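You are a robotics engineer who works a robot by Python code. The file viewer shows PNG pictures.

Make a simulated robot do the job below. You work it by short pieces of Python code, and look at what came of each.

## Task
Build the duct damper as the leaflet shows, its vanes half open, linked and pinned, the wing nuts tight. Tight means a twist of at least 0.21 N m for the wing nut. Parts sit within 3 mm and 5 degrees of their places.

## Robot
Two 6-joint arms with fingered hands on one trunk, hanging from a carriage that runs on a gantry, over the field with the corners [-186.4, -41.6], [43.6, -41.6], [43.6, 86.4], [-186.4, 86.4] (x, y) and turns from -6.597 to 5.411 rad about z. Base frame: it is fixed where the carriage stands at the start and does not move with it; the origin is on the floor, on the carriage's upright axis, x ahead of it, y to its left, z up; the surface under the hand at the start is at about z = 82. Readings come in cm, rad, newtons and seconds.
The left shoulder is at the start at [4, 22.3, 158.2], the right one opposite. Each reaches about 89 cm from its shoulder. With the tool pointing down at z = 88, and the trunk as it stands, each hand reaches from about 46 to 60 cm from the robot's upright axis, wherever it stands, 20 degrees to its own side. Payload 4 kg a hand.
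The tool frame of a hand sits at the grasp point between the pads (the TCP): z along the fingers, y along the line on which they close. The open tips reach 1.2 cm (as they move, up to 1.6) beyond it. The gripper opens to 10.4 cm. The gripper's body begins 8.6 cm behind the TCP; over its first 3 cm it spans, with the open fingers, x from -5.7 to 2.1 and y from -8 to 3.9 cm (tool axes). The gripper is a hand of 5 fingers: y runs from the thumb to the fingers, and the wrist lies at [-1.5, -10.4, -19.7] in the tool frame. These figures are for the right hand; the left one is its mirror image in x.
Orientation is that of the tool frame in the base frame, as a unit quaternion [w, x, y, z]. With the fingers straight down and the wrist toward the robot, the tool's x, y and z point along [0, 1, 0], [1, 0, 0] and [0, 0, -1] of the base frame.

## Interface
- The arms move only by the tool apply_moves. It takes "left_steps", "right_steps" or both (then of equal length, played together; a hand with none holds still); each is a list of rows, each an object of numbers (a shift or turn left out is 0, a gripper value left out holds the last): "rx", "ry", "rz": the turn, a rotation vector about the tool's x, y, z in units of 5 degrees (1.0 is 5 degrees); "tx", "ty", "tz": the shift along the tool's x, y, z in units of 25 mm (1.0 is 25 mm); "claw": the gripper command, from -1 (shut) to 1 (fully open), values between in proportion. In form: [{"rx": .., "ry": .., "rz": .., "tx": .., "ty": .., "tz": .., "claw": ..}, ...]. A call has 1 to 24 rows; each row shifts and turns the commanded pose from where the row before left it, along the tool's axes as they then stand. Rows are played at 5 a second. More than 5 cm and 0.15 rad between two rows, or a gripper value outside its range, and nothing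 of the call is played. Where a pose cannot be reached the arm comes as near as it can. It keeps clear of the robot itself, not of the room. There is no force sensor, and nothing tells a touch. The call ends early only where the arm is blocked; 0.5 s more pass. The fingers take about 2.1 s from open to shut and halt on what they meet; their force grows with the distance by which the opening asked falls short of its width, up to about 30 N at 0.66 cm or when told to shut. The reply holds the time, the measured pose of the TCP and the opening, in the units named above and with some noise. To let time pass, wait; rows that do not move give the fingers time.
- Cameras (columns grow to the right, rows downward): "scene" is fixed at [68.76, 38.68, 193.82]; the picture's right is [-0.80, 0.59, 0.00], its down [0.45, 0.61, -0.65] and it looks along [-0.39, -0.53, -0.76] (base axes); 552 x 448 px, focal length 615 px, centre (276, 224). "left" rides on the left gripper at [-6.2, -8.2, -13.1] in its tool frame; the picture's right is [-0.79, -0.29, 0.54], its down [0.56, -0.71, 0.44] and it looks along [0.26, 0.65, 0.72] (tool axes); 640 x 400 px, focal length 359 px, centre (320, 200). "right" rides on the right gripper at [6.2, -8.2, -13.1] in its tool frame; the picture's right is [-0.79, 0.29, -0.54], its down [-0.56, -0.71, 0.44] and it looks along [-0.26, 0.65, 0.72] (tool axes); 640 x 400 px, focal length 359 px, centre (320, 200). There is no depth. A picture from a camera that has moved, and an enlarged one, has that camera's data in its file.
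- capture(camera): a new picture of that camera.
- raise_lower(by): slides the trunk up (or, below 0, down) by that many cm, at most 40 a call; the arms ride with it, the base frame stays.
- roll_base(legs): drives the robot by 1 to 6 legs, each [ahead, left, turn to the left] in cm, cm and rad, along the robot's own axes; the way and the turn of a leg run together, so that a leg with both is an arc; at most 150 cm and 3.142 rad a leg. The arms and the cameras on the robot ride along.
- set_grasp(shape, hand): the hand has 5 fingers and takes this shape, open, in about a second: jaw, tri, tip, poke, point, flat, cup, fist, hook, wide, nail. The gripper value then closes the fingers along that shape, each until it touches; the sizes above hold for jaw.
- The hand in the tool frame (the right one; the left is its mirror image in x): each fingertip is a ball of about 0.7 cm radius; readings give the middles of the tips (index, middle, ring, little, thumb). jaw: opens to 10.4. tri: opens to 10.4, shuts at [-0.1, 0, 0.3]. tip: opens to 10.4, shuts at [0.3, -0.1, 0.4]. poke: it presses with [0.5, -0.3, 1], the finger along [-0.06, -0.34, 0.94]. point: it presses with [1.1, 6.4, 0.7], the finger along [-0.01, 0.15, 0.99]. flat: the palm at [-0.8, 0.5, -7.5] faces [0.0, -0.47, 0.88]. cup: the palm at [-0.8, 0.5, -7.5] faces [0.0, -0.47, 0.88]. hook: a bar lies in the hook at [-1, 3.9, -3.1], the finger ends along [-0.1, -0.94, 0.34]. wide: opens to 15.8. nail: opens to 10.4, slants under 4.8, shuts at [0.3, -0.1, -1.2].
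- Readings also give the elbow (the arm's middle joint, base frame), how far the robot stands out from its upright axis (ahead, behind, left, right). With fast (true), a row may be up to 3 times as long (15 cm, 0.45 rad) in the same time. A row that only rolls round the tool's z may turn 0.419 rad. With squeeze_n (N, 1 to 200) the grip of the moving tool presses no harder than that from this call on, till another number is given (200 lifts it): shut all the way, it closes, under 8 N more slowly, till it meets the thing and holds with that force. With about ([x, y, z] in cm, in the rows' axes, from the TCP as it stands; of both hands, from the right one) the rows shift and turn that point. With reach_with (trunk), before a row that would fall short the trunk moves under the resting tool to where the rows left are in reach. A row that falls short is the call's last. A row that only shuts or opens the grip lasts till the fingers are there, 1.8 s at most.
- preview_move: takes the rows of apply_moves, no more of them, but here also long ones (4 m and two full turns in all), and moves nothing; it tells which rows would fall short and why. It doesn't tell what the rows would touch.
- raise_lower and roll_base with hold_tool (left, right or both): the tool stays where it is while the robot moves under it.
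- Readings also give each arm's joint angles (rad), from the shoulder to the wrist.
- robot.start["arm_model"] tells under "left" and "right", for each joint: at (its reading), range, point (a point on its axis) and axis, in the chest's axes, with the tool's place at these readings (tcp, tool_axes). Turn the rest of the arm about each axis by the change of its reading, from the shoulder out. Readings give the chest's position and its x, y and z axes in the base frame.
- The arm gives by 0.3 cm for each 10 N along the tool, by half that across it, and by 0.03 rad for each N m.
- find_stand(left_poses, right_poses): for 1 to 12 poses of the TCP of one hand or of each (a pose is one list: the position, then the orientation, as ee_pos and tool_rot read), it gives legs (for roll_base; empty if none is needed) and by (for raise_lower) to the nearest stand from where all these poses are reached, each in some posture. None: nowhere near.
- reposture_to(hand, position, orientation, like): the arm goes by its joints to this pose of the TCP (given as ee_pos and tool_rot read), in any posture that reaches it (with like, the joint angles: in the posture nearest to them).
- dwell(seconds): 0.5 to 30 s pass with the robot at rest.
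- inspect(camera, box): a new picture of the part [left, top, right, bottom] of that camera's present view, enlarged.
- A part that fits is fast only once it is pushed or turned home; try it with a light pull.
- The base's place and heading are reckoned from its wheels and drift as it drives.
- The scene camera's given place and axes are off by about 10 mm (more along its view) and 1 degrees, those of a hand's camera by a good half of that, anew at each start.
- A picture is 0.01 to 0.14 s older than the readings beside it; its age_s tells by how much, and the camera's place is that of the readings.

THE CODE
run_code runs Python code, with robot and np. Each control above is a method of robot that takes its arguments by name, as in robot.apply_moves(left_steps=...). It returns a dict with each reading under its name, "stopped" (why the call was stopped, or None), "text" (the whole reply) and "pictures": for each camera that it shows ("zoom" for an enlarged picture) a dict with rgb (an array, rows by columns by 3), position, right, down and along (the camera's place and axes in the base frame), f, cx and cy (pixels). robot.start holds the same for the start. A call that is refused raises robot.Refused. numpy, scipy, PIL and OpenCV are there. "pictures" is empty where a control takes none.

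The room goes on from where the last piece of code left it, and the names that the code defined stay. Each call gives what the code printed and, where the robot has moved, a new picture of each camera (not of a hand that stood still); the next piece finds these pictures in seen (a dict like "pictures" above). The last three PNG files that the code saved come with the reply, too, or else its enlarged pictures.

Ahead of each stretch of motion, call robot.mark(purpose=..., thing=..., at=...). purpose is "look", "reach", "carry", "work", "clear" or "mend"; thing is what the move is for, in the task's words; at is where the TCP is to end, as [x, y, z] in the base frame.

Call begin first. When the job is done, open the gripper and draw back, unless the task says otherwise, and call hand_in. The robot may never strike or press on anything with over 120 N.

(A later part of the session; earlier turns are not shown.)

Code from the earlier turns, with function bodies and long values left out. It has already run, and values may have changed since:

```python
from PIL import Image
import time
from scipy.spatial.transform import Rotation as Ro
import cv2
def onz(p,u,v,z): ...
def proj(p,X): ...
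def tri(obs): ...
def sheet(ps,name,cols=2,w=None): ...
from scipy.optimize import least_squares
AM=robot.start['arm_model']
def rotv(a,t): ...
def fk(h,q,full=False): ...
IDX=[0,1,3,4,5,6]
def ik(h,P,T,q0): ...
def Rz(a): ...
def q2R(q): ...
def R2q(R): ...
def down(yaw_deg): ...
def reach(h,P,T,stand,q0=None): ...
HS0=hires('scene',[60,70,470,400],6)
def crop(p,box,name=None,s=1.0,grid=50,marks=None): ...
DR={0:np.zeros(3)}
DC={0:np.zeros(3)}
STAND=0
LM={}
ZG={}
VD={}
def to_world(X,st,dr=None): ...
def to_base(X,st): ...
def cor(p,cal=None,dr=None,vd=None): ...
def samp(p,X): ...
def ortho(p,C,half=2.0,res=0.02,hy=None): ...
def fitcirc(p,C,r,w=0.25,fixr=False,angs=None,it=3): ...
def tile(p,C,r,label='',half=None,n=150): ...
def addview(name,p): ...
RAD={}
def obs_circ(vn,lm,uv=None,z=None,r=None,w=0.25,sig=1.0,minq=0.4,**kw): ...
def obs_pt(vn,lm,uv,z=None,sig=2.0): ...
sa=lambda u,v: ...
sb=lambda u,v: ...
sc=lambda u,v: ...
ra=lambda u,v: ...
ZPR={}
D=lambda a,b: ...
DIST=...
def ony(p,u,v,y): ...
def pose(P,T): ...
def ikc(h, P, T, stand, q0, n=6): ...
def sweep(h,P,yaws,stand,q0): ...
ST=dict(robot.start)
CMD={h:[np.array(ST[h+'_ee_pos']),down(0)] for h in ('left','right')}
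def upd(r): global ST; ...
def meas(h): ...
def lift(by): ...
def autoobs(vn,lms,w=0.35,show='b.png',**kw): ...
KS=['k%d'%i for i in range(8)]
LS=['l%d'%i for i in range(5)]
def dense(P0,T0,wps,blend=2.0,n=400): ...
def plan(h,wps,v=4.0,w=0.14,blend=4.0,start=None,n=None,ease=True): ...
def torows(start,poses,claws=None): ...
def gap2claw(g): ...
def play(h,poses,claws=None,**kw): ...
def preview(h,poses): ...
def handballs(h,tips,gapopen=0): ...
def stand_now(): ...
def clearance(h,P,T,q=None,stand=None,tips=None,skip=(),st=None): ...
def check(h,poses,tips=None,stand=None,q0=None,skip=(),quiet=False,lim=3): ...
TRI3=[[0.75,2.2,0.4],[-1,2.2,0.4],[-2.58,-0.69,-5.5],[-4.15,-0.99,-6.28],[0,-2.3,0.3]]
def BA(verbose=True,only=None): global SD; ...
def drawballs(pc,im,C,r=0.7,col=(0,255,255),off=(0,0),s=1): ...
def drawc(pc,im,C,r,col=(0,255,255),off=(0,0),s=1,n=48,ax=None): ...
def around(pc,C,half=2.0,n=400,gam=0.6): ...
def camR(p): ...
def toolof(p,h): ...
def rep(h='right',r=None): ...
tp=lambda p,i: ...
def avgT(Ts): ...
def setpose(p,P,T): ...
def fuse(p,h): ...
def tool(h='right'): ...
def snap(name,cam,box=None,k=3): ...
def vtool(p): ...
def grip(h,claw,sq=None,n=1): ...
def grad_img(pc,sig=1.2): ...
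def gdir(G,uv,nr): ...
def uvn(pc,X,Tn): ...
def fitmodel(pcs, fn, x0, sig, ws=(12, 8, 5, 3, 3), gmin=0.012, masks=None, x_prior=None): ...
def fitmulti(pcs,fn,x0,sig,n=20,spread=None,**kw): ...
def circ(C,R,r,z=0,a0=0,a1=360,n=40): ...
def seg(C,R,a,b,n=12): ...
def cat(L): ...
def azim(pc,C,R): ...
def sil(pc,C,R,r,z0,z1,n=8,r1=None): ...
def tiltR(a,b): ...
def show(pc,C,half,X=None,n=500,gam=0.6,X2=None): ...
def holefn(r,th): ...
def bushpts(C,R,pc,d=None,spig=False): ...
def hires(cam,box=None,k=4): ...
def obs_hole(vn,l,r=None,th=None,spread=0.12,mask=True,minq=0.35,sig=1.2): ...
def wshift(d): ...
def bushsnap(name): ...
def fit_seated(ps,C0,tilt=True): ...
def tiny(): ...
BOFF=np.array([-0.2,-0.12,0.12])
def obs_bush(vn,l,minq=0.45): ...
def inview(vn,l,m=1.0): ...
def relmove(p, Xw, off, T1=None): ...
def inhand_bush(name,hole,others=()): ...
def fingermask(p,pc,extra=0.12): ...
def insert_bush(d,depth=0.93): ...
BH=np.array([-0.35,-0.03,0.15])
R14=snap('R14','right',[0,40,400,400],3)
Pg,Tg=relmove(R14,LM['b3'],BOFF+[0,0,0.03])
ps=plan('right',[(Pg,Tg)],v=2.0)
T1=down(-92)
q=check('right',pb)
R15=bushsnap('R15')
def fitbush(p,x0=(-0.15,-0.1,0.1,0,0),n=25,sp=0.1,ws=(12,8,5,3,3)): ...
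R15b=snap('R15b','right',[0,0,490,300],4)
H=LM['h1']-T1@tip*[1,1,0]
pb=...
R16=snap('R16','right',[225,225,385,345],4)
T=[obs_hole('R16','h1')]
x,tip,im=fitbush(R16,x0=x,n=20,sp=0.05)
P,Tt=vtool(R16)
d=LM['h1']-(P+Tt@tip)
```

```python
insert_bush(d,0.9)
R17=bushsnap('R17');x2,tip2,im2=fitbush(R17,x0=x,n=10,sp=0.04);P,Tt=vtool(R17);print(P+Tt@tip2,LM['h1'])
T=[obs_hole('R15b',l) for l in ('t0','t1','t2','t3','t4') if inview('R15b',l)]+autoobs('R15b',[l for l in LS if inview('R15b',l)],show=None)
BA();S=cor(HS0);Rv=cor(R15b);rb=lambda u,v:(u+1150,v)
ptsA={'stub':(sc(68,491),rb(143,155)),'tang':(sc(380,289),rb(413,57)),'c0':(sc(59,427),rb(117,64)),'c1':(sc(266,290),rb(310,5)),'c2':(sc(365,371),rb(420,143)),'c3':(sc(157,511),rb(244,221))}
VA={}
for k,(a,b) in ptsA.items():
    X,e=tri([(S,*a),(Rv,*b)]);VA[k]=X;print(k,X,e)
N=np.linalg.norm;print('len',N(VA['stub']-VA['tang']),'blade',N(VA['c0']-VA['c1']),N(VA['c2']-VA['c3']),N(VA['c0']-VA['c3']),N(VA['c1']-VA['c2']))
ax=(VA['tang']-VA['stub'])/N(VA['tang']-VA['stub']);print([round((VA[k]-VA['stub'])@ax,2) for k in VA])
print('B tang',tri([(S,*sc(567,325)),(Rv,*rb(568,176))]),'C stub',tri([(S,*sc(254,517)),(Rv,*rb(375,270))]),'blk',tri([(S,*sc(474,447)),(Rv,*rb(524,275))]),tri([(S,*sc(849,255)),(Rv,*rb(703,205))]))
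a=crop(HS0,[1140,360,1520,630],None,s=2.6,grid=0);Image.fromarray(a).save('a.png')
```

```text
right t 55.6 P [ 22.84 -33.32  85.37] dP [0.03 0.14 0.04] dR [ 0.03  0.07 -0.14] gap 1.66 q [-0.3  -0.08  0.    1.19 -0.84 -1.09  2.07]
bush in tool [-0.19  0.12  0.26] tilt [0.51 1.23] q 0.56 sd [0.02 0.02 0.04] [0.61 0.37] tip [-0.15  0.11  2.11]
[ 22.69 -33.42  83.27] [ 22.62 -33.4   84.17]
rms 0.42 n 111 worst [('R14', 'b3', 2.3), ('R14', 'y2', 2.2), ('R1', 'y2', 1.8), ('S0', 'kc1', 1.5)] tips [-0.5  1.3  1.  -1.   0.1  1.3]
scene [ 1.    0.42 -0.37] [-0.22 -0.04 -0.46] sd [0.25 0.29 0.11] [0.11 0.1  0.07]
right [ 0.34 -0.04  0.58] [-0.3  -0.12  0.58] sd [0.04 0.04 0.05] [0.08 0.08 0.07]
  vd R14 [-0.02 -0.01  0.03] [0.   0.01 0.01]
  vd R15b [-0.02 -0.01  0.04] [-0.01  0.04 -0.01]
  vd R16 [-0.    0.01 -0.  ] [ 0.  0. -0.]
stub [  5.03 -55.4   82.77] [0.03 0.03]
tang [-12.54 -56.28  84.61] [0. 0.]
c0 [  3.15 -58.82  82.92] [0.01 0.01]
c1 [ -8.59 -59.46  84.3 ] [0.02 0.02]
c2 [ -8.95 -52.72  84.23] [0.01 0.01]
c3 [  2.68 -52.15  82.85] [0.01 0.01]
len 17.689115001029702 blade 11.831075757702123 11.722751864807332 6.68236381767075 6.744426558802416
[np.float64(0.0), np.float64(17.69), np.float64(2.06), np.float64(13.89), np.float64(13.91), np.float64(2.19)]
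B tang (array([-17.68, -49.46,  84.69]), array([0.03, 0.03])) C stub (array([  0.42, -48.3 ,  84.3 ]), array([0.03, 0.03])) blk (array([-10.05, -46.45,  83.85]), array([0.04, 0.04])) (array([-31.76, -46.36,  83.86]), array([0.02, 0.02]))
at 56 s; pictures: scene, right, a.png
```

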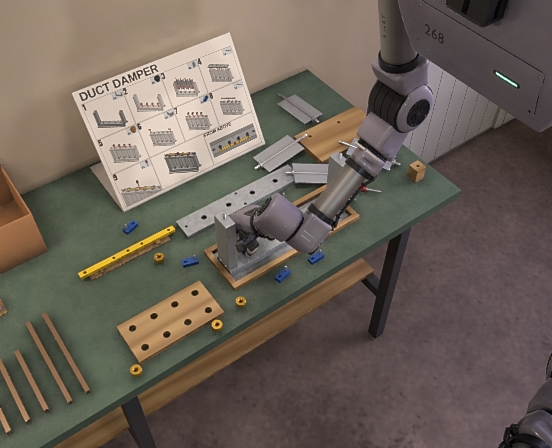

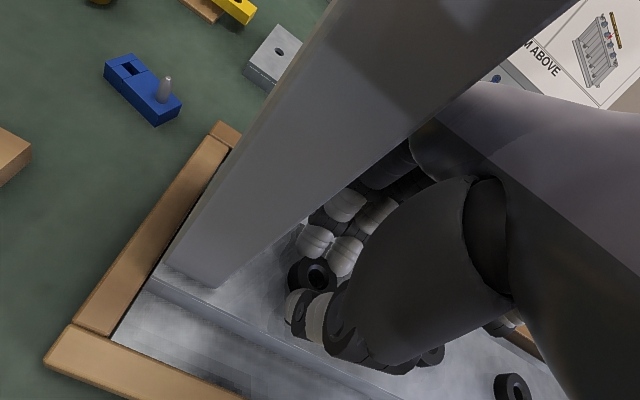

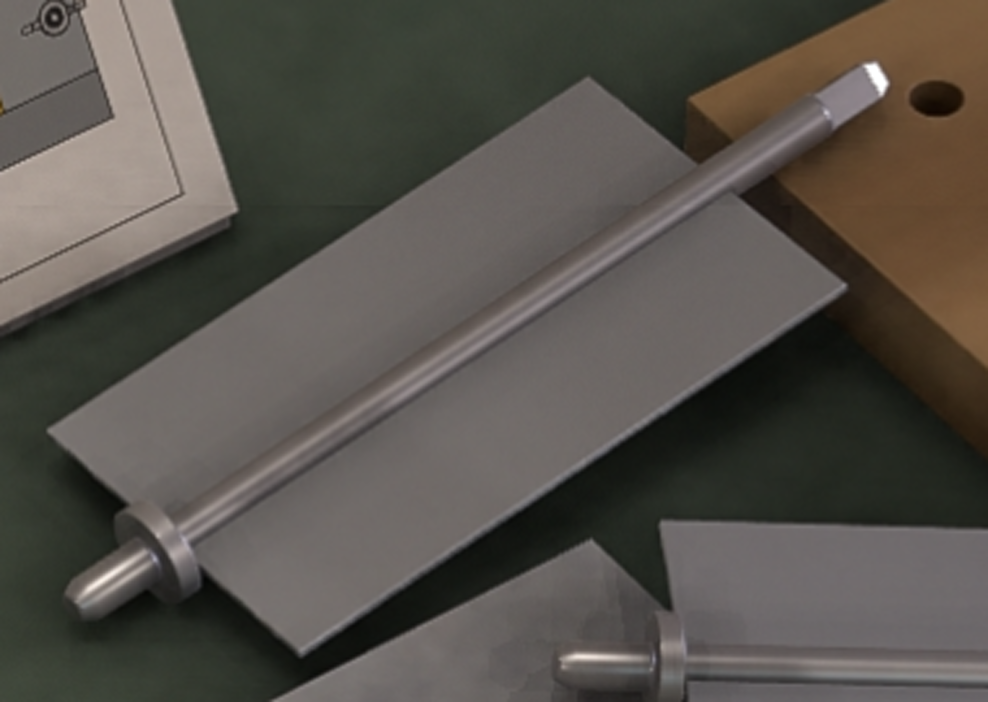

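```python
open('vane.py','w').write('''
VN=dict(c0=1.62,c1=2.02,b0=2.1,b1=13.9,hw=3.35,r=0.39,rc=0.9,sh=16.45,L=17.75)
def vanepts(C,R,pc,V=None,smax=99,tang=False):
    # origin at stub tip, z along the shaft, x along the blade
    V=V or VN;d=R.T@(pc['position']-C);a=azim(pc,C,R);w=V['hw'];L=[]
    for sx in (-1,1):
        L.append(seg(C,R,[sx*w,0,V['b0']],[sx*w,0,V['b1']],22))
        L.append(seg(C,R,[sx*1.0,0,V['b0']],[sx*w,0,V['b0']],8))
        L.append(seg(C,R,[sx*0.6,0,V['b1']],[sx*w,0,V['b1']],8))
    L+=sil(pc,C,R,V['r'],0.4,V['c0']-(0.6 if d[2]>6 else 0.1),5)+sil(pc,C,R,V['r'],V['b1']+0.3,V['sh'],8)
    L.append(circ(C,R,V['rc'],V['c0'],a-85,a+85,14));L.append(circ(C,R,V['rc'],V['c1'],a-85,a+85,14))
    return cat(L)
def vaneR(u,xd):
    u=np.array(u,float);u/=np.linalg.norm(u);x=np.array(xd,float);x=x-u*(x@u);x/=np.linalg.norm(x);return np.c_[x,np.cross(u,x),u]
def fitvane(ps,C0,R0,sp=0.15,n=8,ws=(14,9,5,3,3),sig=(1,1,1,.1,.1,.3),masks=None,gmin=0.006):
    pcs=[cor(p) for p in ps];M0=C0+R0[:,2]*8
    def pose(x):
        R=R0@Ro.from_rotvec(x[3:6]).as_matrix();return M0+x[:3]-R[:,2]*8,R
    fn=lambda x,pc:vanepts(*pose(x),pc)
    x,q,sd=fitmulti(pcs,fn,np.zeros(6),sig,n=n,spread=[sp]*3+[sp/8,sp/8,sp/3],ws=ws,masks=masks,gmin=gmin)
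    C,R=pose(x);return C,R,q,sd
def vanefrompts(obs,C0,R0,zc=None):
    # obs: (pc, model point, (u,v))
    def pose(x): return C0+x[:3],R0@Ro.from_rotvec(x[3:]).as_matrix()
    def f(x):
        C,R=pose(x);r=[proj(pc,C+R@np.array(m,float))-np.array(uv)-.5 for pc,m,uv in obs]
        if zc: r.append([((C+R[:,2]*s)[2]-z)/0.02 for s,z in zc])
        return np.concatenate(r)
    s=least_squares(f,np.zeros(6));return (*pose(s.x),np.abs(s.fun).max())
''')
exec(open('vane.py').read())
R0_=vaneR(VA['tang']-VA['stub'],VA['c0']-VA['c3']);C0=VA['stub']
keys=['c0','c1','b0','b1','hw','r','rc']
def fnA(x,pc):
    V=dict(VN);V.update(zip(keys,x[6:]));return vanepts(C0+x[:3],R0_@Ro.from_rotvec(x[3:6]).as_matrix(),pc,V)
x,q,sd=fitmodel([S,Rv],fnA,np.r_[np.zeros(6),[VN[k] for k in keys]],[.02,.3,.3,.1,.1,.1]+[.1]*7,ws=(8,5,3,3),gmin=0.006);print(x.round(3),q)
VN.update(zip(keys,x[6:]));VP={'A':(C0+x[:3],R0_@Ro.from_rotvec(x[3:6]).as_matrix())}
w=VN['hw'];ZT=LM['k0'][2]-1.2;print('table z',ZT)
defs={'B':([([0,0,0],(943,467)),([0,0,17.7],(567,325)),([w,0,13.9],(667,306)),([w,0,2.1],(918,402)),([-w,0,2.1],(876,501)),([-w,0,13.9],(617,403))],[(1.8,ZT+0.9),(17.7,84.69)],[-26,-34,82.8],[8,-15.5,1.9],[-.9,-.4,0]),
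 'C':([([0,0,0],(254,517)),([0,0,17.7],(661,526)),([w,0,2.1],(294,461)),([-w,0,2.1],(311,574))],[(1.8,LM['t4'][2]+0.9),(17.5,ZT+0.35)],[0.4,-48.3,84.3],[-14.5,9,-2],[-.5,-.85,0]),
 'D':([([0,0,0],(455,215)),([0,0,17.7],(206,39)),([w,0,13.9],(309,47)),([w,0,2.1],(476,162)),([-w,0,2.1],(368,222)),([-w,0,13.9],(203,103))],[(1.8,ZT+0.9),(16.4,ZT+0.39)],[-20,-60,83],[1.6,-17.4,-.5],[-1,0,0])}
T=[show(S,VP['A'][0]+VP['A'][1][:,2]*9,9,vanepts(*VP['A'],S)[0],420),show(Rv,VP['A'][0]+VP['A'][1][:,2]*7,7,vanepts(*VP['A'],Rv)[0],420)]
for k,(o,zc,C,u,xd) in defs.items():
    C,R,e=vanefrompts([(S,m,sc(*uv)) for m,uv in o],np.array(C,float),vaneR(u,xd),zc);VP[k]=(C,R);print(k,'err px',e.round(1))
    T.append(show(S,C+R[:,2]*9,9,vanepts(C,R,S)[0],420))
for k,(C,R) in VP.items(): print(k,'stub',C,'tang',C+R[:,2]*17.75,'s16',C+R[:,2]*16,'u',R[:,2],'x',R[:,0])
sheet(T,'a.png',cols=3)
```

```text
[-0.   -0.02 -0.18 -0.01 -0.   -0.01  1.59  2.01  2.09 13.99  3.42  0.39  0.9 ] 0.9730769230769231
table z 81.94297562137841
B err px 3.5
C err px 1.1
D err px 2.1
A stub [  5.03 -55.41  82.59] tang [-12.57 -56.29  84.71] s16 [-10.83 -56.2   84.5 ] u [-0.99 -0.05  0.12] x [ 0.05 -1.    0.01]
B stub [-26.62 -34.51  82.63] tang [-17.58 -49.65  84.7 ] s16 [-18.47 -48.15  84.49] u [ 0.51 -0.85  0.12] x [-0.86 -0.51 -0.01]
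C stub [  0.48 -48.2   84.41] tang [-14.65 -39.17  82.27] s16 [-13.16 -40.06  82.48] u [-0.85  0.51 -0.12] x [-0.51 -0.86 -0.01]
D stub [-19.82 -59.95  82.88] tang [-18.58 -77.64  82.31] s16 [-18.7  -75.9   82.37] u [ 0.07 -1.   -0.03] x [-1.   -0.07 -0.01]
at 56 s; pictures: a.png
```

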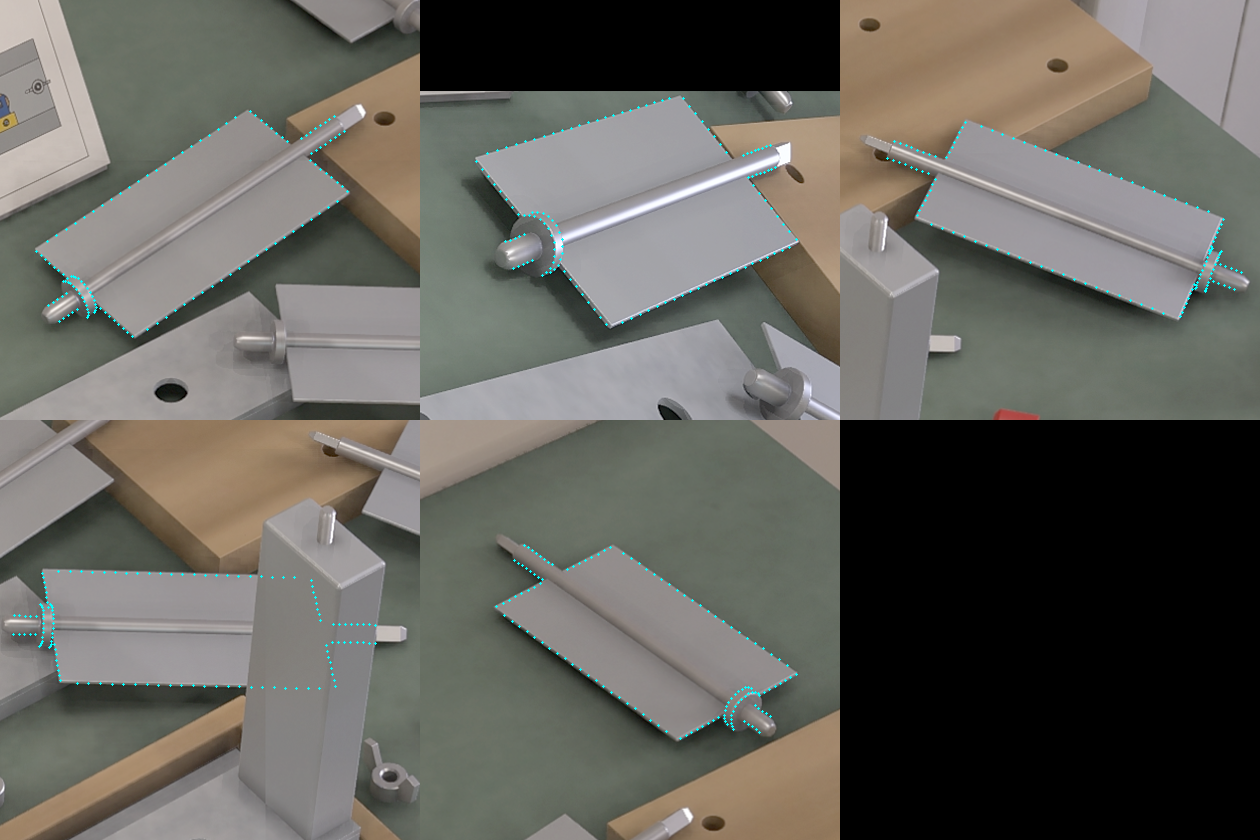

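```python
open('kin.py','w').write('''
_AM={h:(np.array(AM[h]['point'])[IDX],[np.array(a)/np.linalg.norm(a) for a in np.array(AM[h]['axis'])[IDX]],np.array(AM[h]['at'])[IDX],np.array(AM[h]['tcp']),np.array(AM[h]['tool_axes']).T,np.array(AM[h]['range'])[IDX]) for h in AM}
_K={h:[np.array([[0,-a[2],a[1]],[a[2],0,-a[0]],[-a[1],a[0],0]]) for a in _AM[h][1]] for h in AM}
_K2={h:[k@k for k in _K[h]] for h in AM};_I=np.eye(3)
def fkj(h,x):
    pt,ax,at,tcp,ta,rg=_AM[h];R=_I;t=np.zeros(3);ps=np.empty((6,3));As=np.empty((6,3))
    for i in range(6):
        ps[i]=R@pt[i]+t;As[i]=R@ax[i];d=x[i]-at[i];Ri=_I+np.sin(d)*_K[h][i]+(1-np.cos(d))*_K2[h][i]
        t=t+R@(pt[i]-Ri@pt[i]);R=R@Ri
    P=R@tcp+t;return P,R@ta,np.r_[np.cross(As,P-ps).T,20*As.T]
def rlog(R):
    v=np.array([R[2,1]-R[1,2],R[0,2]-R[2,0],R[1,0]-R[0,1]])/2;s=np.linalg.norm(v);c=(np.trace(R)-1)/2
    return v*(np.arctan2(s,c)/s) if s>1e-9 else v
def ik(h,P,T,q0,n=25):
    rg=_AM[h][5];x=np.clip(np.array(q0)[IDX],rg[:,0],rg[:,1])
    for it in range(n):
        p,t,J=fkj(h,x);e=np.r_[P-p,20*rlog(T@t.T)];ne=np.linalg.norm(e)
        if ne<0.01: break
        dx=J.T@np.linalg.solve(J@J.T+(0.3+0.2*ne)*np.eye(6),e);m=np.abs(dx).max()
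        x=np.clip(x+dx*min(1,0.4/m),rg[:,0],rg[:,1])
    q=np.zeros(7);q[IDX]=x;return q,ne
def ikall(h,P,T,stand):
    x,y,hd,z=stand;Rb=Rz(hd);P1=Rb.T@(np.array(P)-[x,y,z]);T1=Rb.T@T;out=[]
    for q5 in (-1.8,0,1.8):
        for q6 in (-1,1):
            for q7 in (-1.8,0,1.8):
                q,e=ik(h,P1,T1,[0,0.4,0,1.4,q5,q6,q7],40)
                if e<0.05 and not any(np.abs(q-o).max()<0.1 for o in out): out.append(q)
    return out
def follow(h,poses,stand,q):
    x,y,hd,z=stand;Rb=Rz(hd);qs=[];em=0
    for P,T in poses:
        q,e=ik(h,Rb.T@(P-[x,y,z]),Rb.T@T,q);qs.append(q);em=max(em,e)
        if e>0.3: return np.array(qs),e
    return np.array(qs),em
def quality(h,qs):
    rg=_AM[h][5].copy();rg[1,0]=-0.15;rg[2,0]=0.35
    m=np.minimum(qs[:,IDX]-rg[:,0],rg[:,1]-qs[:,IDX]).min()
    return min(m,np.abs(qs[:,5]).min()-0.05)
''')
exec(open('kin.py').read())
PIN=np.array([0.3,-0.1,0.4]);SG=15.6
def pickT(k,th):
    u=VP[k][1][:,2];s=-u*[1,1,0];s/=N(s);t=np.radians(th);z=np.array([0,0,-1.])*np.cos(t)+s*np.sin(t);x=s*np.cos(t)+np.array([0,0,1.])*np.sin(t);return np.c_[x,np.cross(z,x),z]
def placeT(hd,th):
    # tool y (the blade) at heading hd, tool z dipped by th
    a=np.radians(hd);y=np.array([np.cos(a),np.sin(a),0]);d=np.array([np.sin(a),-np.cos(a),0]);t=np.radians(th)
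    z=d*np.cos(t)-np.array([0,0,1.])*np.sin(t);return np.c_[np.cross(y,z),y,z]
def vanepath(k,hole,th,hd,w=0.25,v=8):
    C,R=VP[k];Tp=pickT(k,th);G=C+R[:,2]*SG+[0,0,.1];Pp=G-Tp@PIN
    rel=th+np.degrees(np.arcsin(R[2,2]));Tq=placeT(hd,rel);Pq=LM[hole]+[0,0,1.0-VN['c0']+SG]-Tq@PIN
    Tm=Ro.from_matrix(Tp)*Ro.from_rotvec(0.55*rlog(Tp.T@Tq));Tm=Tm.as_matrix()
    return [(Pp,Tp)]+plan('right',[(Pp+[0,0,5],Tp),(np.r_[(Pp[:2]*0.75+Pq[:2]*0.25),101],Tm),(Pq+[-3,-9,5],Tq),(Pq+[0,0,4],Tq),(Pq,Tq)],start=(Pp,Tp),w=w,v=v,ease=False)
t0=time.time();RES={}
jobs={'A':('h1',30,45),'B':('h4',30,10),'C':('h3',30,10),'D':('h2',-5,10)}
paths={k:vanepath(k,*j) for k,j in jobs.items()}
for k,ps in paths.items():
    out=[]
    for hd in (0,-0.5,-1.0,-1.57):
      for x in (-50,-35,-20,-5,10):
        for y in (-25,-12,0,12):
          for z in (135,148):
            st=(x,y,hd,z);sh=np.array([x,y,z])+Rz(hd)@[4,-22.3,0]
            if max(N(p[0]+p[1]@[-1.5,-10.4,-19.7]-sh) for p in (ps[0],ps[-1]))>69: continue
            Rb=Rz(hd)
            for seed in ([0,.4,0,1.4,-1,-1,1.5],[0,.4,0,1.4,1,-1,-1],[0,.4,0,1.4,-1,1,0.5],[0,.4,0,1.4,1.5,1,-1.5]):
                q,e=ik('right',Rb.T@(ps[0][0]-[x,y,z]),Rb.T@ps[0][1],seed,25)
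                if e>0.05: continue
                qs,em=follow('right',ps,st,q)
                if em<0.3: out.append((round(quality('right',qs),2),st,qs[0].round(1).tolist(),qs[-1].round(1).tolist()))
    out.sort(reverse=True);RES[k]=out;print(k,len(ps),len(out),time.time()-t0)
    last=None;n=0
    for o in out:
        if o!=last and n<5: print('   ',o);n+=1
        last=o
```

```text
A 14 45 8.936402320861816
    (np.float64(0.44), (-50, 12, 0, 135), [-0.3, 0.8, 0.0, 1.4, -0.0, -0.7, 2.1], [0.6, 0.3, 0.0, 1.2, 0.3, -0.7, -1.3])
    (np.float64(0.2), (10, 0, -1.0, 148), [-0.3, 0.6, 0.0, 1.0, -1.0, 0.4, 2.2], [-0.5, 0.0, 0.0, 1.8, -2.0, 0.9, 0.6])
    (np.float64(0.19), (10, 12, -1.0, 148), [0.2, 0.6, 0.0, 0.8, 1.5, -0.5, -0.4], [-0.2, 0.0, 0.0, 2.0, 0.9, -1.2, -2.2])
    (np.float64(0.19), (-35, 0, 0, 148), [-0.6, 0.5, 0.0, 1.3, -0.8, -0.5, 2.7], [0.0, 0.0, 0.0, 1.6, -0.0, -0.6, -1.1])
    (np.float64(0.18), (-50, 0, 0, 148), [-0.2, 0.4, 0.0, 1.1, -0.6, -0.6, 2.3], [0.6, 0.0, 0.0, 0.9, -0.0, -0.3, -1.1])
B 9 6 14.764785766601562
    (np.float64(0.01), (-50, 0, 0, 148), [0.3, 0.7, 0.0, 0.4, 1.5, -1.4, -1.4], [0.0, -0.1, 0.0, 1.4, -1.1, -0.7, -0.0])
    (np.float64(-0.24), (-50, -12, 0, 148), [-0.1, 0.6, 0.0, 1.3, 1.5, -1.1, -0.9], [0.0, -0.4, 0.0, 1.3, -1.4, -0.7, 0.2])
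C 14 25 24.302201747894287
    (np.float64(0.3), (-35, 12, 0, 135), [-0.6, 0.4, 0.0, 1.9, -0.5, -1.4, 2.6], [-0.2, 0.2, 0.0, 2.0, -0.8, -0.9, -0.3])
    (np.float64(0.27), (-50, 12, 0, 148), [-0.0, 0.2, 0.0, 1.0, -0.7, -1.1, 2.7], [0.2, 0.1, 0.0, 1.0, -1.4, -0.6, 0.4])
    (np.float64(0.25), (-50, 12, 0, 135), [-0.2, 0.3, 0.0, 1.6, -0.5, -1.4, 2.4], [0.2, 0.1, 0.0, 1.5, -0.9, -0.8, -0.3])
    (np.float64(0.21), (-35, 12, 0, 148), [-0.4, 0.3, 0.0, 1.3, -0.7, -1.0, 2.8], [-0.2, 0.2, 0.0, 1.5, -1.2, -0.7, 0.3])
    (np.float64(0.11), (-5, 12, -0.5, 148), [-0.7, 0.3, 0.0, 1.3, -1.0, -0.6, 2.9], [-0.7, 0.2, 0.0, 1.8, -1.8, -0.3, 0.8])
D 11 0 28.818084955215454
at 56 s; pictures: none, as the robot has not moved
```

```python
def evalpath(ps,st,seeds=([0,.4,0,1.4,-.6,-1,2],[0,.4,0,1.4,1,-1,-1])):
    x,y,hd,z=st;Rb=Rz(hd);best=(-9,None)
    for seed in seeds:
        q,e=ik('right',Rb.T@(ps[0][0]-[x,y,z]),Rb.T@ps[0][1],seed,25)
        if e>0.05 or q[5]>0: continue
        qs,em=follow('right',ps,st,q)
        if em<0.3 and quality('right',qs)>best[0]: best=(round(float(quality('right',qs)),2),qs)
    return best
paths={'A':vanepath('A','h1',30,45),'B':vanepath('B','h4',30,15),'C':vanepath('C','h3',30,30)}
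out=[];t0=time.time()
for hd in (0.25,0,-0.25):
  for x in (-60,-52,-44,-36):
    for y in (-6,0,6,12,18):
      for z in (128,135,142):
        st=(x,y,hd,z);sc_=[]
        for k in 'BAC':
            s_=evalpath(paths[k],st)[0];sc_.append(s_)
            if s_<0: break
        if len(sc_)==3: out.append((min(sc_),st,sc_))
out.sort(reverse=True);print(time.time()-t0)
for o in out[:8]: print(o)
C,R=VP['D'];Tp=pickT('D',-3);Pp=C+R[:,2]*SG+[0,0,.25]-Tp@PIN;out=[]
for hd in (0,-0.4,-0.8):
  for x in (-70,-60,-50,-40):
    for y in (-38,-28,-18):
      for z in (130,140):
        st=(x,y,hd,z);s_,qs=evalpath([(Pp,Tp),(Pp+[0,2,8],Tp)],st)
        if s_>0.1: out.append((s_,st,qs[0].round(1).tolist(),[c for c in clearance('right',Pp,Tp,qs[0],st,TRI3,('table',)) if c[0]<5]))
out.sort(reverse=True)
for o in out[:12]: print(o)
```

```text
4.155826807022095
(0.0, (-60, 0, 0, 135), [0.0, 0.14, 0.05])
(0.89, (-70, -18, 0, 130), [0.2, 0.7, 0.0, 1.3, 0.9, -0.9, -0.3], [(1.8, 'wall', 'wrist')])
(0.7, (-70, -28, 0, 130), [0.1, 0.6, 0.0, 1.6, 0.6, -1.0, -0.1], [(1.8, 'wall', 'wrist')])
(0.65, (-40, -18, -0.4, 140), [-0.1, 0.6, 0.0, 1.6, 0.9, -0.8, -0.6], [(1.8, 'wall', 'wrist')])
(0.64, (-60, -28, 0, 140), [-0.2, 0.6, 0.0, 1.6, 0.6, -0.7, -0.1], [(1.8, 'wall', 'wrist')])
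(0.63, (-50, -18, -0.4, 130), [0.1, 0.5, 0.0, 1.6, 0.8, -1.2, -0.5], [(1.8, 'wall', 'wrist')])
(0.6, (-60, -18, 0, 140), [-0.1, 0.8, 0.0, 1.3, 1.0, -0.6, -0.4], [(1.8, 'wall', 'wrist')])
(0.6, (-70, -28, 0, 140), [0.2, 0.5, 0.0, 1.3, 0.6, -0.8, -0.3], [(1.8, 'wall', 'wrist')])
(0.56, (-50, -18, -0.4, 140), [0.2, 0.4, 0.0, 1.3, 0.8, -1.0, -0.7], [(1.8, 'wall', 'wrist')])
(0.54, (-70, -18, 0, 140), [0.3, 0.6, 0.0, 0.9, 0.9, -0.8, -0.6], [(1.8, 'wall', 'wrist')])
(0.48, (-60, -38, 0, 140), [-0.2, 0.3, 0.0, 1.7, 0.3, -0.9, -0.0], [(1.8, 'wall', 'wrist')])
(0.48, (-70, -38, 0, 130), [0.1, 0.3, 0.0, 1.7, 0.3, -1.2, -0.0], [(1.8, 'wall', 'wrist')])
(0.46, (-60, -18, -0.4, 130), [0.4, 0.3, 0.0, 1.3, 0.6, -1.2, -0.6], [(1.8, 'wall', 'wrist')])
at 56 s; pictures: none, as the robot has not moved
```

```python
C,R=VP['D'];TD=pickT('D',-3);PD=C+R[:,2]*SG+[0,0,.25]-TD@PIN
pB=vanepath('B','h1',30,45);out=[]
for hd in (0.3,0.15,0,-0.15):
  for x in (-60,-55,-50,-45,-40):
    for y in (-24,-20,-16,-12,-8,-4):
      for z in (130,136,142):
        st=(x,y,hd,z);a=evalpath([(PD,TD),(PD+[0,2,8],TD)],st)[0]
        if a<0: a=-1
        b=evalpath(pB,st)[0]
        if b>0: out.append((min(a,b),b,st))
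out.sort(reverse=True);print(out[:6]);print(sorted(out,key=lambda o:-o[1])[:4])
pA=vanepath('A','h3',30,35);pC=vanepath('C','h4',30,10);pD=vanepath('D','h2',-3,25)[-3:];out=[]
for hd in (0.15,0,-0.15):
  for x in (-60,-55,-50,-45,-40):
    for y in (4,8,12,16):
      for z in (130,136,142):
        st=(x,y,hd,z);s_=[evalpath(pA,st)[0]]
        if s_[0]>0: s_+=[evalpath(pC,st)[0],evalpath(pD,st,([0,.3,0,1.4,-.8,-.8,-.8],))[0]];out.append((min(s_),s_,st))
out.sort(reverse=True)
for o in out[:5]: print(o)
```

```text
[(0.17, 0.2, (-55, -8, 0.15, 142)), (0.15, 0.15, (-60, -8, 0.15, 142)), (0.11, 0.11, (-60, -4, 0, 130)), (0.1, 0.1, (-50, -4, 0, 142)), (0.1, 0.1, (-55, -4, 0, 136)), (0.09, 0.09, (-60, -4, 0, 136))]
[(-1, 0.24, (-60, -16, 0.3, 142)), (0.17, 0.2, (-55, -8, 0.15, 142)), (-1, 0.2, (-60, -8, 0.15, 136)), (-1, 0.18, (-60, -4, 0.15, 142))]
(0.32, [0.35, 0.37, 0.32], (-50, 16, 0, 142))
(0.32, [0.32, 0.41, 0.37], (-45, 16, 0, 142))
(0.29, [0.39, 0.29, 0.39], (-45, 12, 0, 142))
(0.28, [0.52, 0.33, 0.28], (-55, 8, 0.15, 142))
(0.27, [0.52, 0.33, 0.27], (-60, 8, 0.15, 136))
at 56 s; pictures: none, as the robot has not moved
```

```python
SB=(-55,-9,0.15,142)
C,R=VP['B'];TB=pickT('B',30);PB=C+R[:,2]*SG+[0,0,.1]-TB@PIN
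Rb=Rz(-SB[2]);Prel=Rb@(PB+[0,0,6]-[SB[0],SB[1],0])+[0,0,15];Trel=Rb@TB;print(PB,Prel)
P0,T0=CMD['right']
ps=plan('right',[(P0+[-0.3,0,4],T0),(P0+[-1.0,-0.5,17.5],T0),(P0+[0,-3,20.5],down(-65)),(Prel,Trel)],v=4.5,blend=4);q=check('right',ps,tips=TRI3)
txt=preview('right',ps);print(txt[:200],fk('right',q,True)[2][3]);assert txt.startswith('every')
robot.mark(purpose='clear',thing='black bush',at=[22,-34,103])
play('right',[(P0,T0)],[gap2claw(3.2)])
robot.mark(purpose='reach',thing='vane',at=[round(float(a),1) for a in PB])
play('right',ps);r=upd(robot.set_grasp(shape='tip',hand='right'));rep();print(ST['right_fingertips'],ST['right_elbow'],ST['chest position'])
S5=snap('S5','scene',[215,180,345,275],6);T=[]
for l in ('h1','h2','h3','h4'):
    x,ims=fit_seated([S5],LM[l]+[0,0,1.0]);T+=[cv2.resize(ims[0],(200,200))]
sheet(T,'a.png',cols=4)
```

```text
[-18.36 -48.15  84.74] [ 30.38 -44.19 105.74]
rows 20 ikerr 0.01 maxdq 0.62 qend [-0.45  1.07  0.    1.59  1.98 -0.84 -0.73] min|q6| 0.30 margin 0.26(j2) [(1.1, 'postR', 'palm', 0), (2.0, 'studR', 'palm', 0), (2.3, 'rail', 'tip0', 0)]
every row is in reach
right fingertips at the last pose, as now bent (base frame): [[31.4, -42.9, 105.8], [32.1, -44.2, 105.0], [32.1, -49.5, 110.1], [32.4, -51.1, 109.7], [29.0, -44.6, 105.6]] [ -0.42 -52.48 -16.21]
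right t 62.4 P [ 30.39 -44.13 105.76] dP [0.   0.06 0.02] dR [ 0.22  0.03 -0.01] gap 9.19 q [-0.45  1.07  0.    1.59  1.99 -0.84 -0.73]
[[1.12, 5.7, 0.29], [-1.03, -0.34, -4.5], [-2.53, -0.66, -5.46], [-4.22, -0.94, -6.19], [0.07, -5.76, 0.21]] [-0.45, -52.64, 140.84] [0.01, -0.02, 157.23]
bush at [ 22.63 -33.43  85.09] rel [ 0.01 -0.03 -0.07] tilt [0.73 0.12] q 0.91 [0.1  0.15 0.23]
bush at [ 15.65 -33.38  85.09] rel [ 0.03 -0.03 -0.07] tilt [-0.69  0.62] q 0.96 [0.11 0.15 0.23]
bush at [  8.65 -33.35  85.06] rel [ 0.03  0.02 -0.11] tilt [0.76 0.68] q 0.90 [0.12 0.15 0.22]
bush at [  1.66 -33.34  85.05] rel [ 0.04  0.03 -0.11] tilt [1.03 0.44] q 0.91 [0.13 0.15 0.22]
at 65 s; pictures: scene, right, a.png
```

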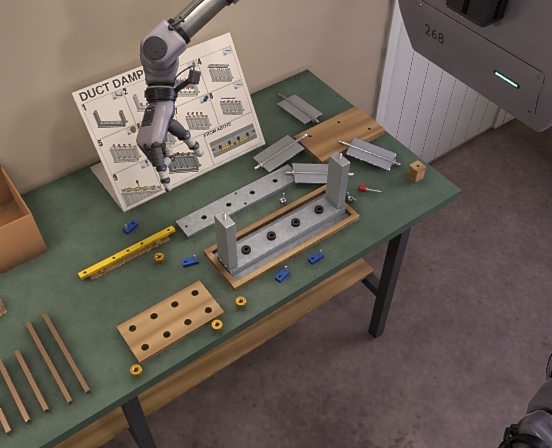

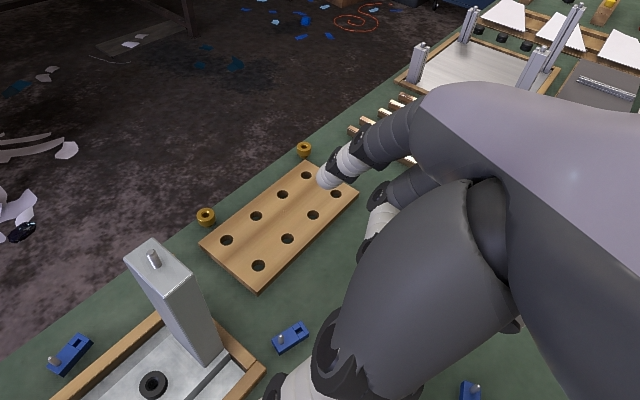

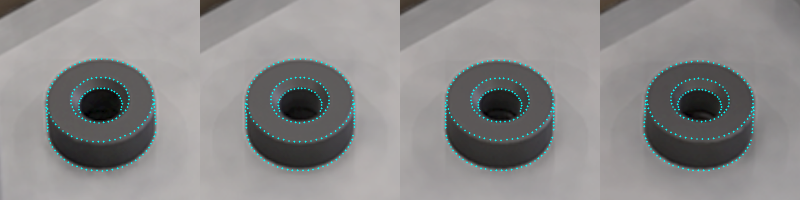

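```python
R18=snap('R18','right',[30,120,370,400],5)
for i in range(1,5): LM['g%d'%i]=LM['h%d'%i]+[0,0,0.97];RAD['g%d'%i]=1.08;ZG['g%d'%i]='g'
DIST+=[('g1','g4',21,.06)]
T=autoobs('R18',[l for l in KS if inview('R18',l)],show=None,w=0.3)+[obs_bush('R18',l) for l in ('g1','y1','y3')]+[obs_bush('S5','g%d'%i) for i in range(1,5)]+[obs_bush('R7','g3')]
S=cor(HS0);Rv=cor(R15b)
for l,s_,r_ in [('v0',(400,297),(417,77)),('v1',(572,212),(517,63)),('v2',(756,252),(648,172))]:
    X,e=tri([(S,*sc(*s_)),(Rv,*rb(*r_))]);LM[l]=X;RAD[l]=0.45;ZG[l]='v'
    T.append(obs_circ('S0',l,w=0.15));T.append(obs_circ('R15b',l,w=0.15))
BA();sheet([cv2.resize(t,(150,150)) for t in T],'a.png',cols=8)
for l in ('k0','h1','g1','g4','v0','v1','v2','t0'): print(l,LM[l],SD[l])
```

```text
rms 0.41 n 131 worst [('R14', 'b3', 2.4), ('R14', 'y2', 2.1), ('R1', 'y2', 1.7), ('S0', 'b3', 1.6)] tips [-0.4  1.2  1.1 -1.   0.2  1.3]
scene [ 1.02  0.49 -0.35] [-0.19 -0.05 -0.47] sd [0.24 0.27 0.11] [0.1  0.09 0.07]
right [ 0.33 -0.02  0.59] [-0.25 -0.13  0.58] sd [0.04 0.03 0.04] [0.07 0.07 0.06]
  vd R15b [-0.02 -0.01  0.04] [-0.01  0.04 -0.01]
  vd R16 [-0.    0.01 -0.  ] [ 0.  0. -0.]
  vd R18 [0.03 0.03 0.02] [ 0.01 -0.01 -0.02]
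k0 [ 52.62 -31.13  83.13] [0.02 0.03 0.05]
h1 [ 22.62 -33.41  84.16] [0.02 0.03 0.06]
g1 [ 22.62 -33.46  85.05] [0.03 0.04 0.06]
g4 [  1.65 -33.35  85.05] [0.05 0.07 0.06]
v0 [-13.41 -55.9   83.92] [0.09 0.09 0.09]
v1 [-23.4  -55.9   83.92] [0.11 0.1  0.09]
v2 [-28.39 -48.88  83.92] [0.11 0.1  0.09]
t0 [ 29.54 -48.4   83.3 ] [0.02 0.02 0.06]
at 75 s; pictures: a.png
```

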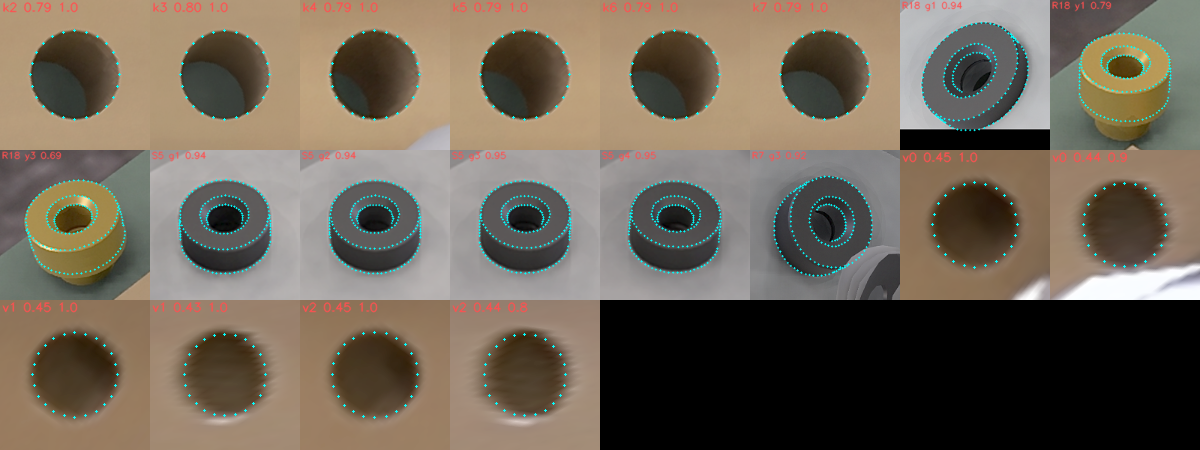

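```python
ARC=0.5
def roll(x,y,hd,**kw):
    global STAND
    x0,y0,h0,z0=stand_now();dh=hd-h0
    d=Rz(-h0-ARC*dh)@np.array([x-x0,y-y0,0])
    if ARC and abs(dh)>1e-3: d=d*(dh/2)/np.sin(dh/2)
    r=upd(robot.roll_base(legs=[[float(d[0]),float(d[1]),float(dh)]],**kw))
    x1,y1,h1,z1=stand_now();Rr=Rz(h1-h0)
    for h in CMD:
        if kw.get('hold_tool') in (h,'both'): continue
        CMD[h]=[Rr@(CMD[h][0]-[x0,y0,0])+[x1,y1,0],Rr@CMD[h][1]]
    old=STAND;STAND=max(DR)+1;c=np.array([x1,y1,0.]);DC[STAND]=c;w=to_world(c,old)-c;DR[STAND]=np.array([w[0],w[1],DR[old][2]])
    print('stand',STAND,np.round([x1,y1,h1,z1],3),ST['robot x, y, heading'])
    return r
robot.mark(purpose='reach',thing='vane',at=[round(float(a),1) for a in PB])
roll(*SB[:3]);rep()
R19=snap('R19','right',[0,0,420,400],2)
Image.fromarray(R19['rgb']).save('a.png')
```

```text
stand 1 [-55.26  -8.93   0.15 157.27] [-55.68, -8.9, 0.146]
right t 78.7 P [-18.69 -48.19 105.76] dP [ 0.03 -0.03  0.02] dR [ 0.31  0.09 -0.02] gap 9.18 q [-0.44  1.07  0.    1.59  1.99 -0.84 -0.73]
at 83 s; pictures: scene, right, left, a.png
```

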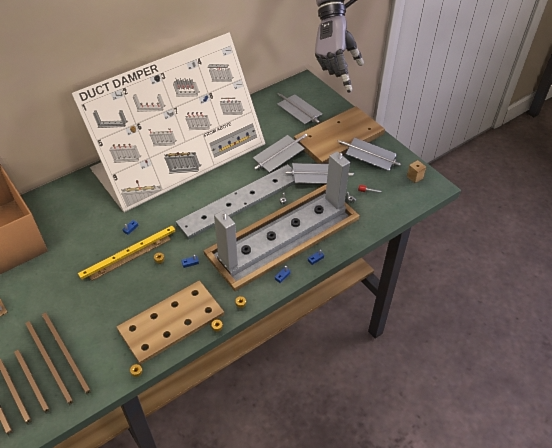

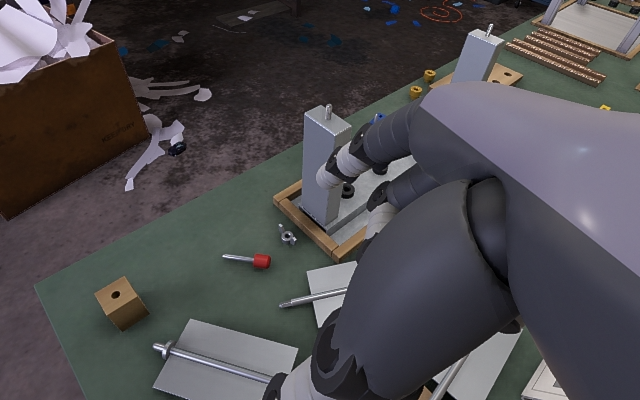

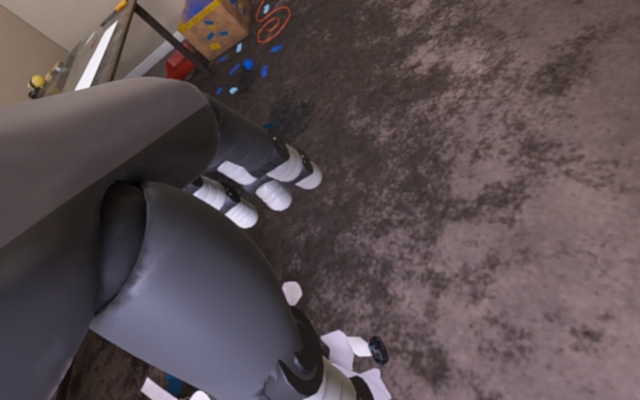

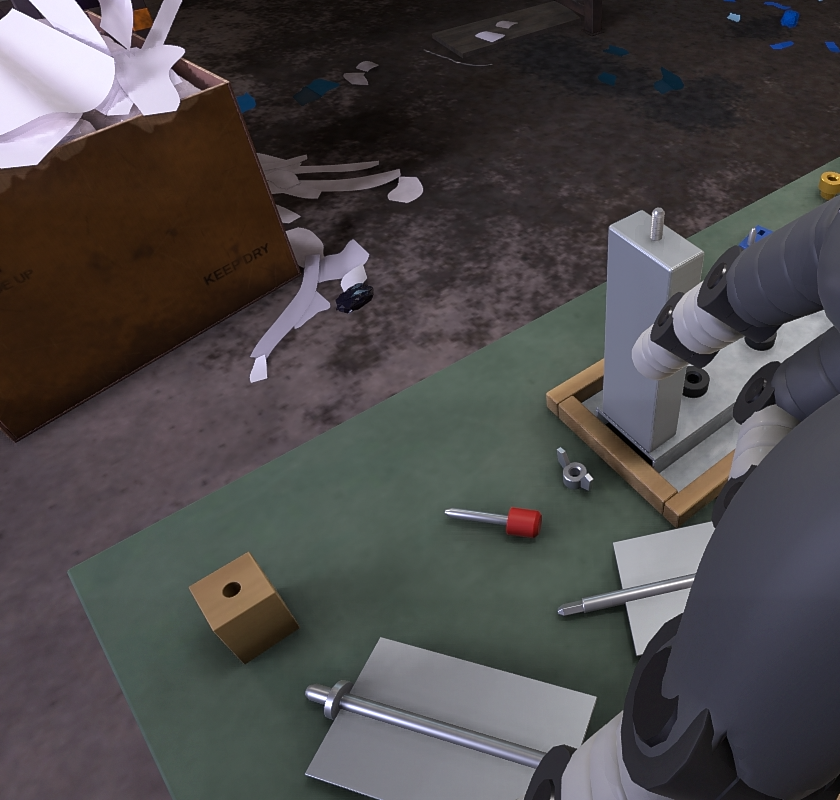

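```python
R19=snap('R19','right',[60,10,530,400],4);pc=cor(R19)
print('box corner',onz(cor(dict(R19)),(148.5-60)*4,(137-10)*4,0))
LM['pb']=onz(cor(HS0),*sc(1047,475),86.4);RAD['pb']=0.33
T=[obs_circ('S0','pb',w=0.15)]
X,e=tri([(cor(HS0),*sc(1047,475)),(pc,(115.5-60)*4,(294.5-10)*4)]);print(X,e);LM['pb']=X
T=[obs_circ('S0','pb',w=0.15),obs_circ('R19','pb',w=0.3)]
for l in ('g4','y4','y3'):
    T.append(obs_bush('R19',l))
T+=[show(pc,[-3.3,-33.4,99],3,None,300),show(pc,[27.5,-33.4,99],3,None,300),show(cor(HS0),[-3.3,-33.4,99],3,None,300),show(cor(HS0),[27.5,-33.4,99],3,None,300)]
BA();sheet(T,'a.png',cols=5)
```

```text
box corner [ 14.2  104.32  -0.  ]
[-26.85 -29.37  86.11] [0.02 0.02]
rms 0.4 n 136 worst [('R14', 'b3', 2.4), ('R14', 'y2', 2.1), ('R1', 'y2', 1.7), ('S0', 'b3', 1.6)] tips [-0.4  1.2  1.1 -1.   0.2  1.3]
scene [ 0.99  0.49 -0.35] [-0.2  -0.04 -0.47] sd [0.23 0.27 0.1 ] [0.1  0.09 0.07]
right [ 0.33 -0.03  0.59] [-0.26 -0.13  0.59] sd [0.04 0.03 0.04] [0.06 0.07 0.06]
stand 1 [-0.05  0.12] -0.04 sd [0.14 0.22]
  vd R16 [-0.    0.01 -0.  ] [ 0.  0. -0.]
  vd R18 [0.03 0.03 0.02] [ 0.01 -0.01 -0.02]
  vd R19 [-0.    0.   -0.01] [-0.01  0.01 -0.  ]
at 98 s; pictures: a.png
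```

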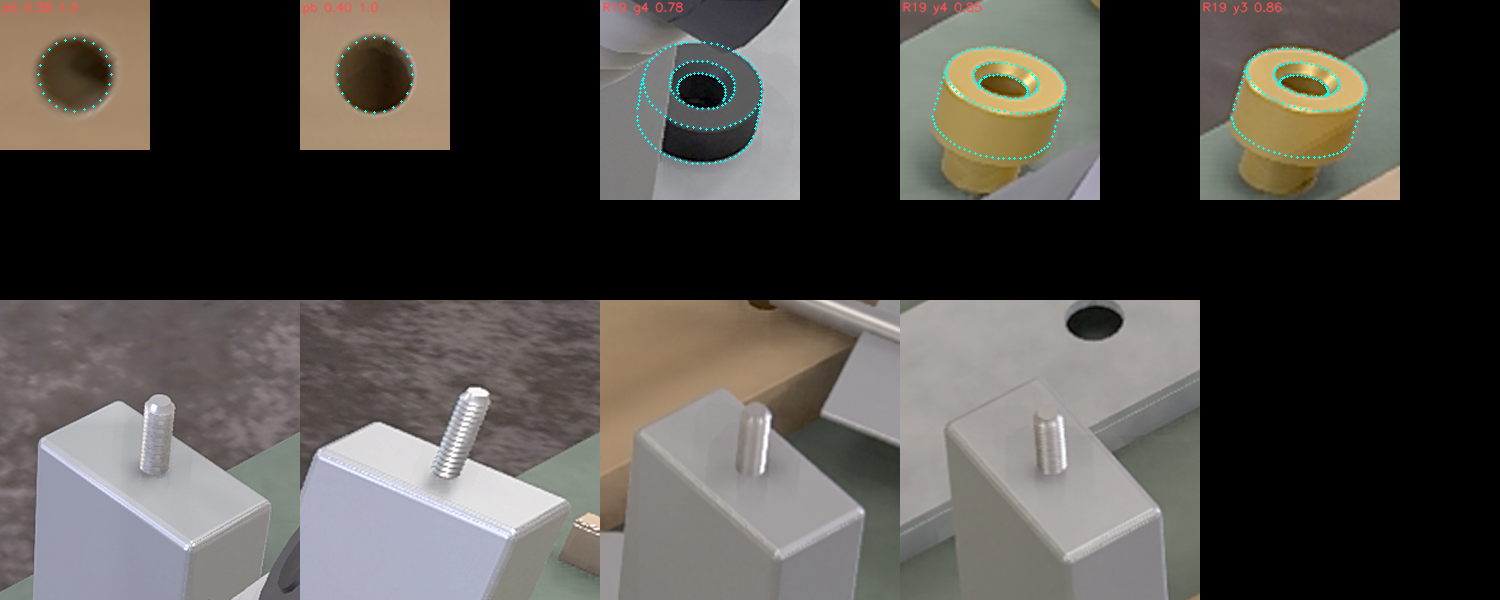

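```python
def t2uv(pc,C,half,n,xy):
    C=np.array(C,float);u,v=proj(pc,C);m=half*pc['f']/((C-pc['position'])@pc['along']);s=n/(2*m);return (u-m+xy[0]/s-.5,v-m+xy[1]/s-.5)
for l,C_,a,b in [('sL',[-3.3,-33.4,99],(160,101),(157,110)),('sR',[27.5,-33.4,99],(176,92),(147,113))]:
    obs_pt('R19',l,t2uv(pc,C_,3,300,a),100.2,1.5);obs_pt('S0',l,t2uv(S,C_,3,300,b),100.2,1.5);ZG[l]='s';RAD[l]=0.3
BA(False);print(LM['sL'],LM['sR'])
pc=cor(R19);T=[]
for k in 'BC':
    C,R,q,sd=fitvane([HS0,R19],*VP[k],sp=0.08,n=5,ws=(10,6,4,3));print(k,q,sd,C-VP[k][0],C+R[:,2]*SG,R[:,0]);VP[k]=(C,R)
    T.append(show(pc,C+R[:,2]*9,9,vanepts(C,R,pc)[0],400))
sheet(T,'a.png')
lift(-15);rep()
P0,T0=CMD['right'];C,R=VP['B'];TB=pickT('B',30);G=C+R[:,2]*SG
ps=plan('right',[(to_base(G-TB@PIN,STAND)+[0,0,2.6],TB)],v=2.5);check('right',ps)
play('right',ps,[gap2claw(2.6)]*len(ps));grip('right',gap2claw(2.6));rep();print(ST['right_fingertips'])
```

```text
[ -3.29 -33.36 100.11] [ 27.5  -33.37 100.11]
B 0.823076923076923 [0.01 0.01 0.01 0.   0.   0.  ] [ 0.06 -0.   -0.05] [-18.62 -47.79  84.56] [-0.86 -0.51  0.01]
C 0.4846153846153846 [0.02 0.02 0.02 0.   0.   0.01] [-0.05 -0.11 -0.03] [-12.85 -40.35  82.53] [-0.51 -0.86  0.01]
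right t 102.8 P [-18.77 -48.15  90.88] dP [-0.04  0.    0.14] dR [0.32 0.09 0.03] gap 9.18 q [-0.44  1.06  0.    1.58  1.98 -0.85 -0.73]
rows 3 ikerr 0.00 maxdq 0.07 qend [-0.32  0.92  0.    1.45  1.85 -0.95 -0.78] min|q6| 0.88 margin 0.75(j1) []
right t 105.5 P [-18.31 -48.11  87.39] dP [-0.11  0.12  0.04] dR [ 0.3   0.16 -0.15] gap 2.52 q [-0.32  0.92  0.    1.45  1.85 -0.95 -0.77]
[[0.68, 1.93, 0.37], [-1.05, -0.45, -4.71], [-2.53, -0.66, -5.46], [-4.22, -0.94, -6.19], [0.05, -2.25, 0.26]]
at 106 s; pictures: scene, right, left, a.png
```

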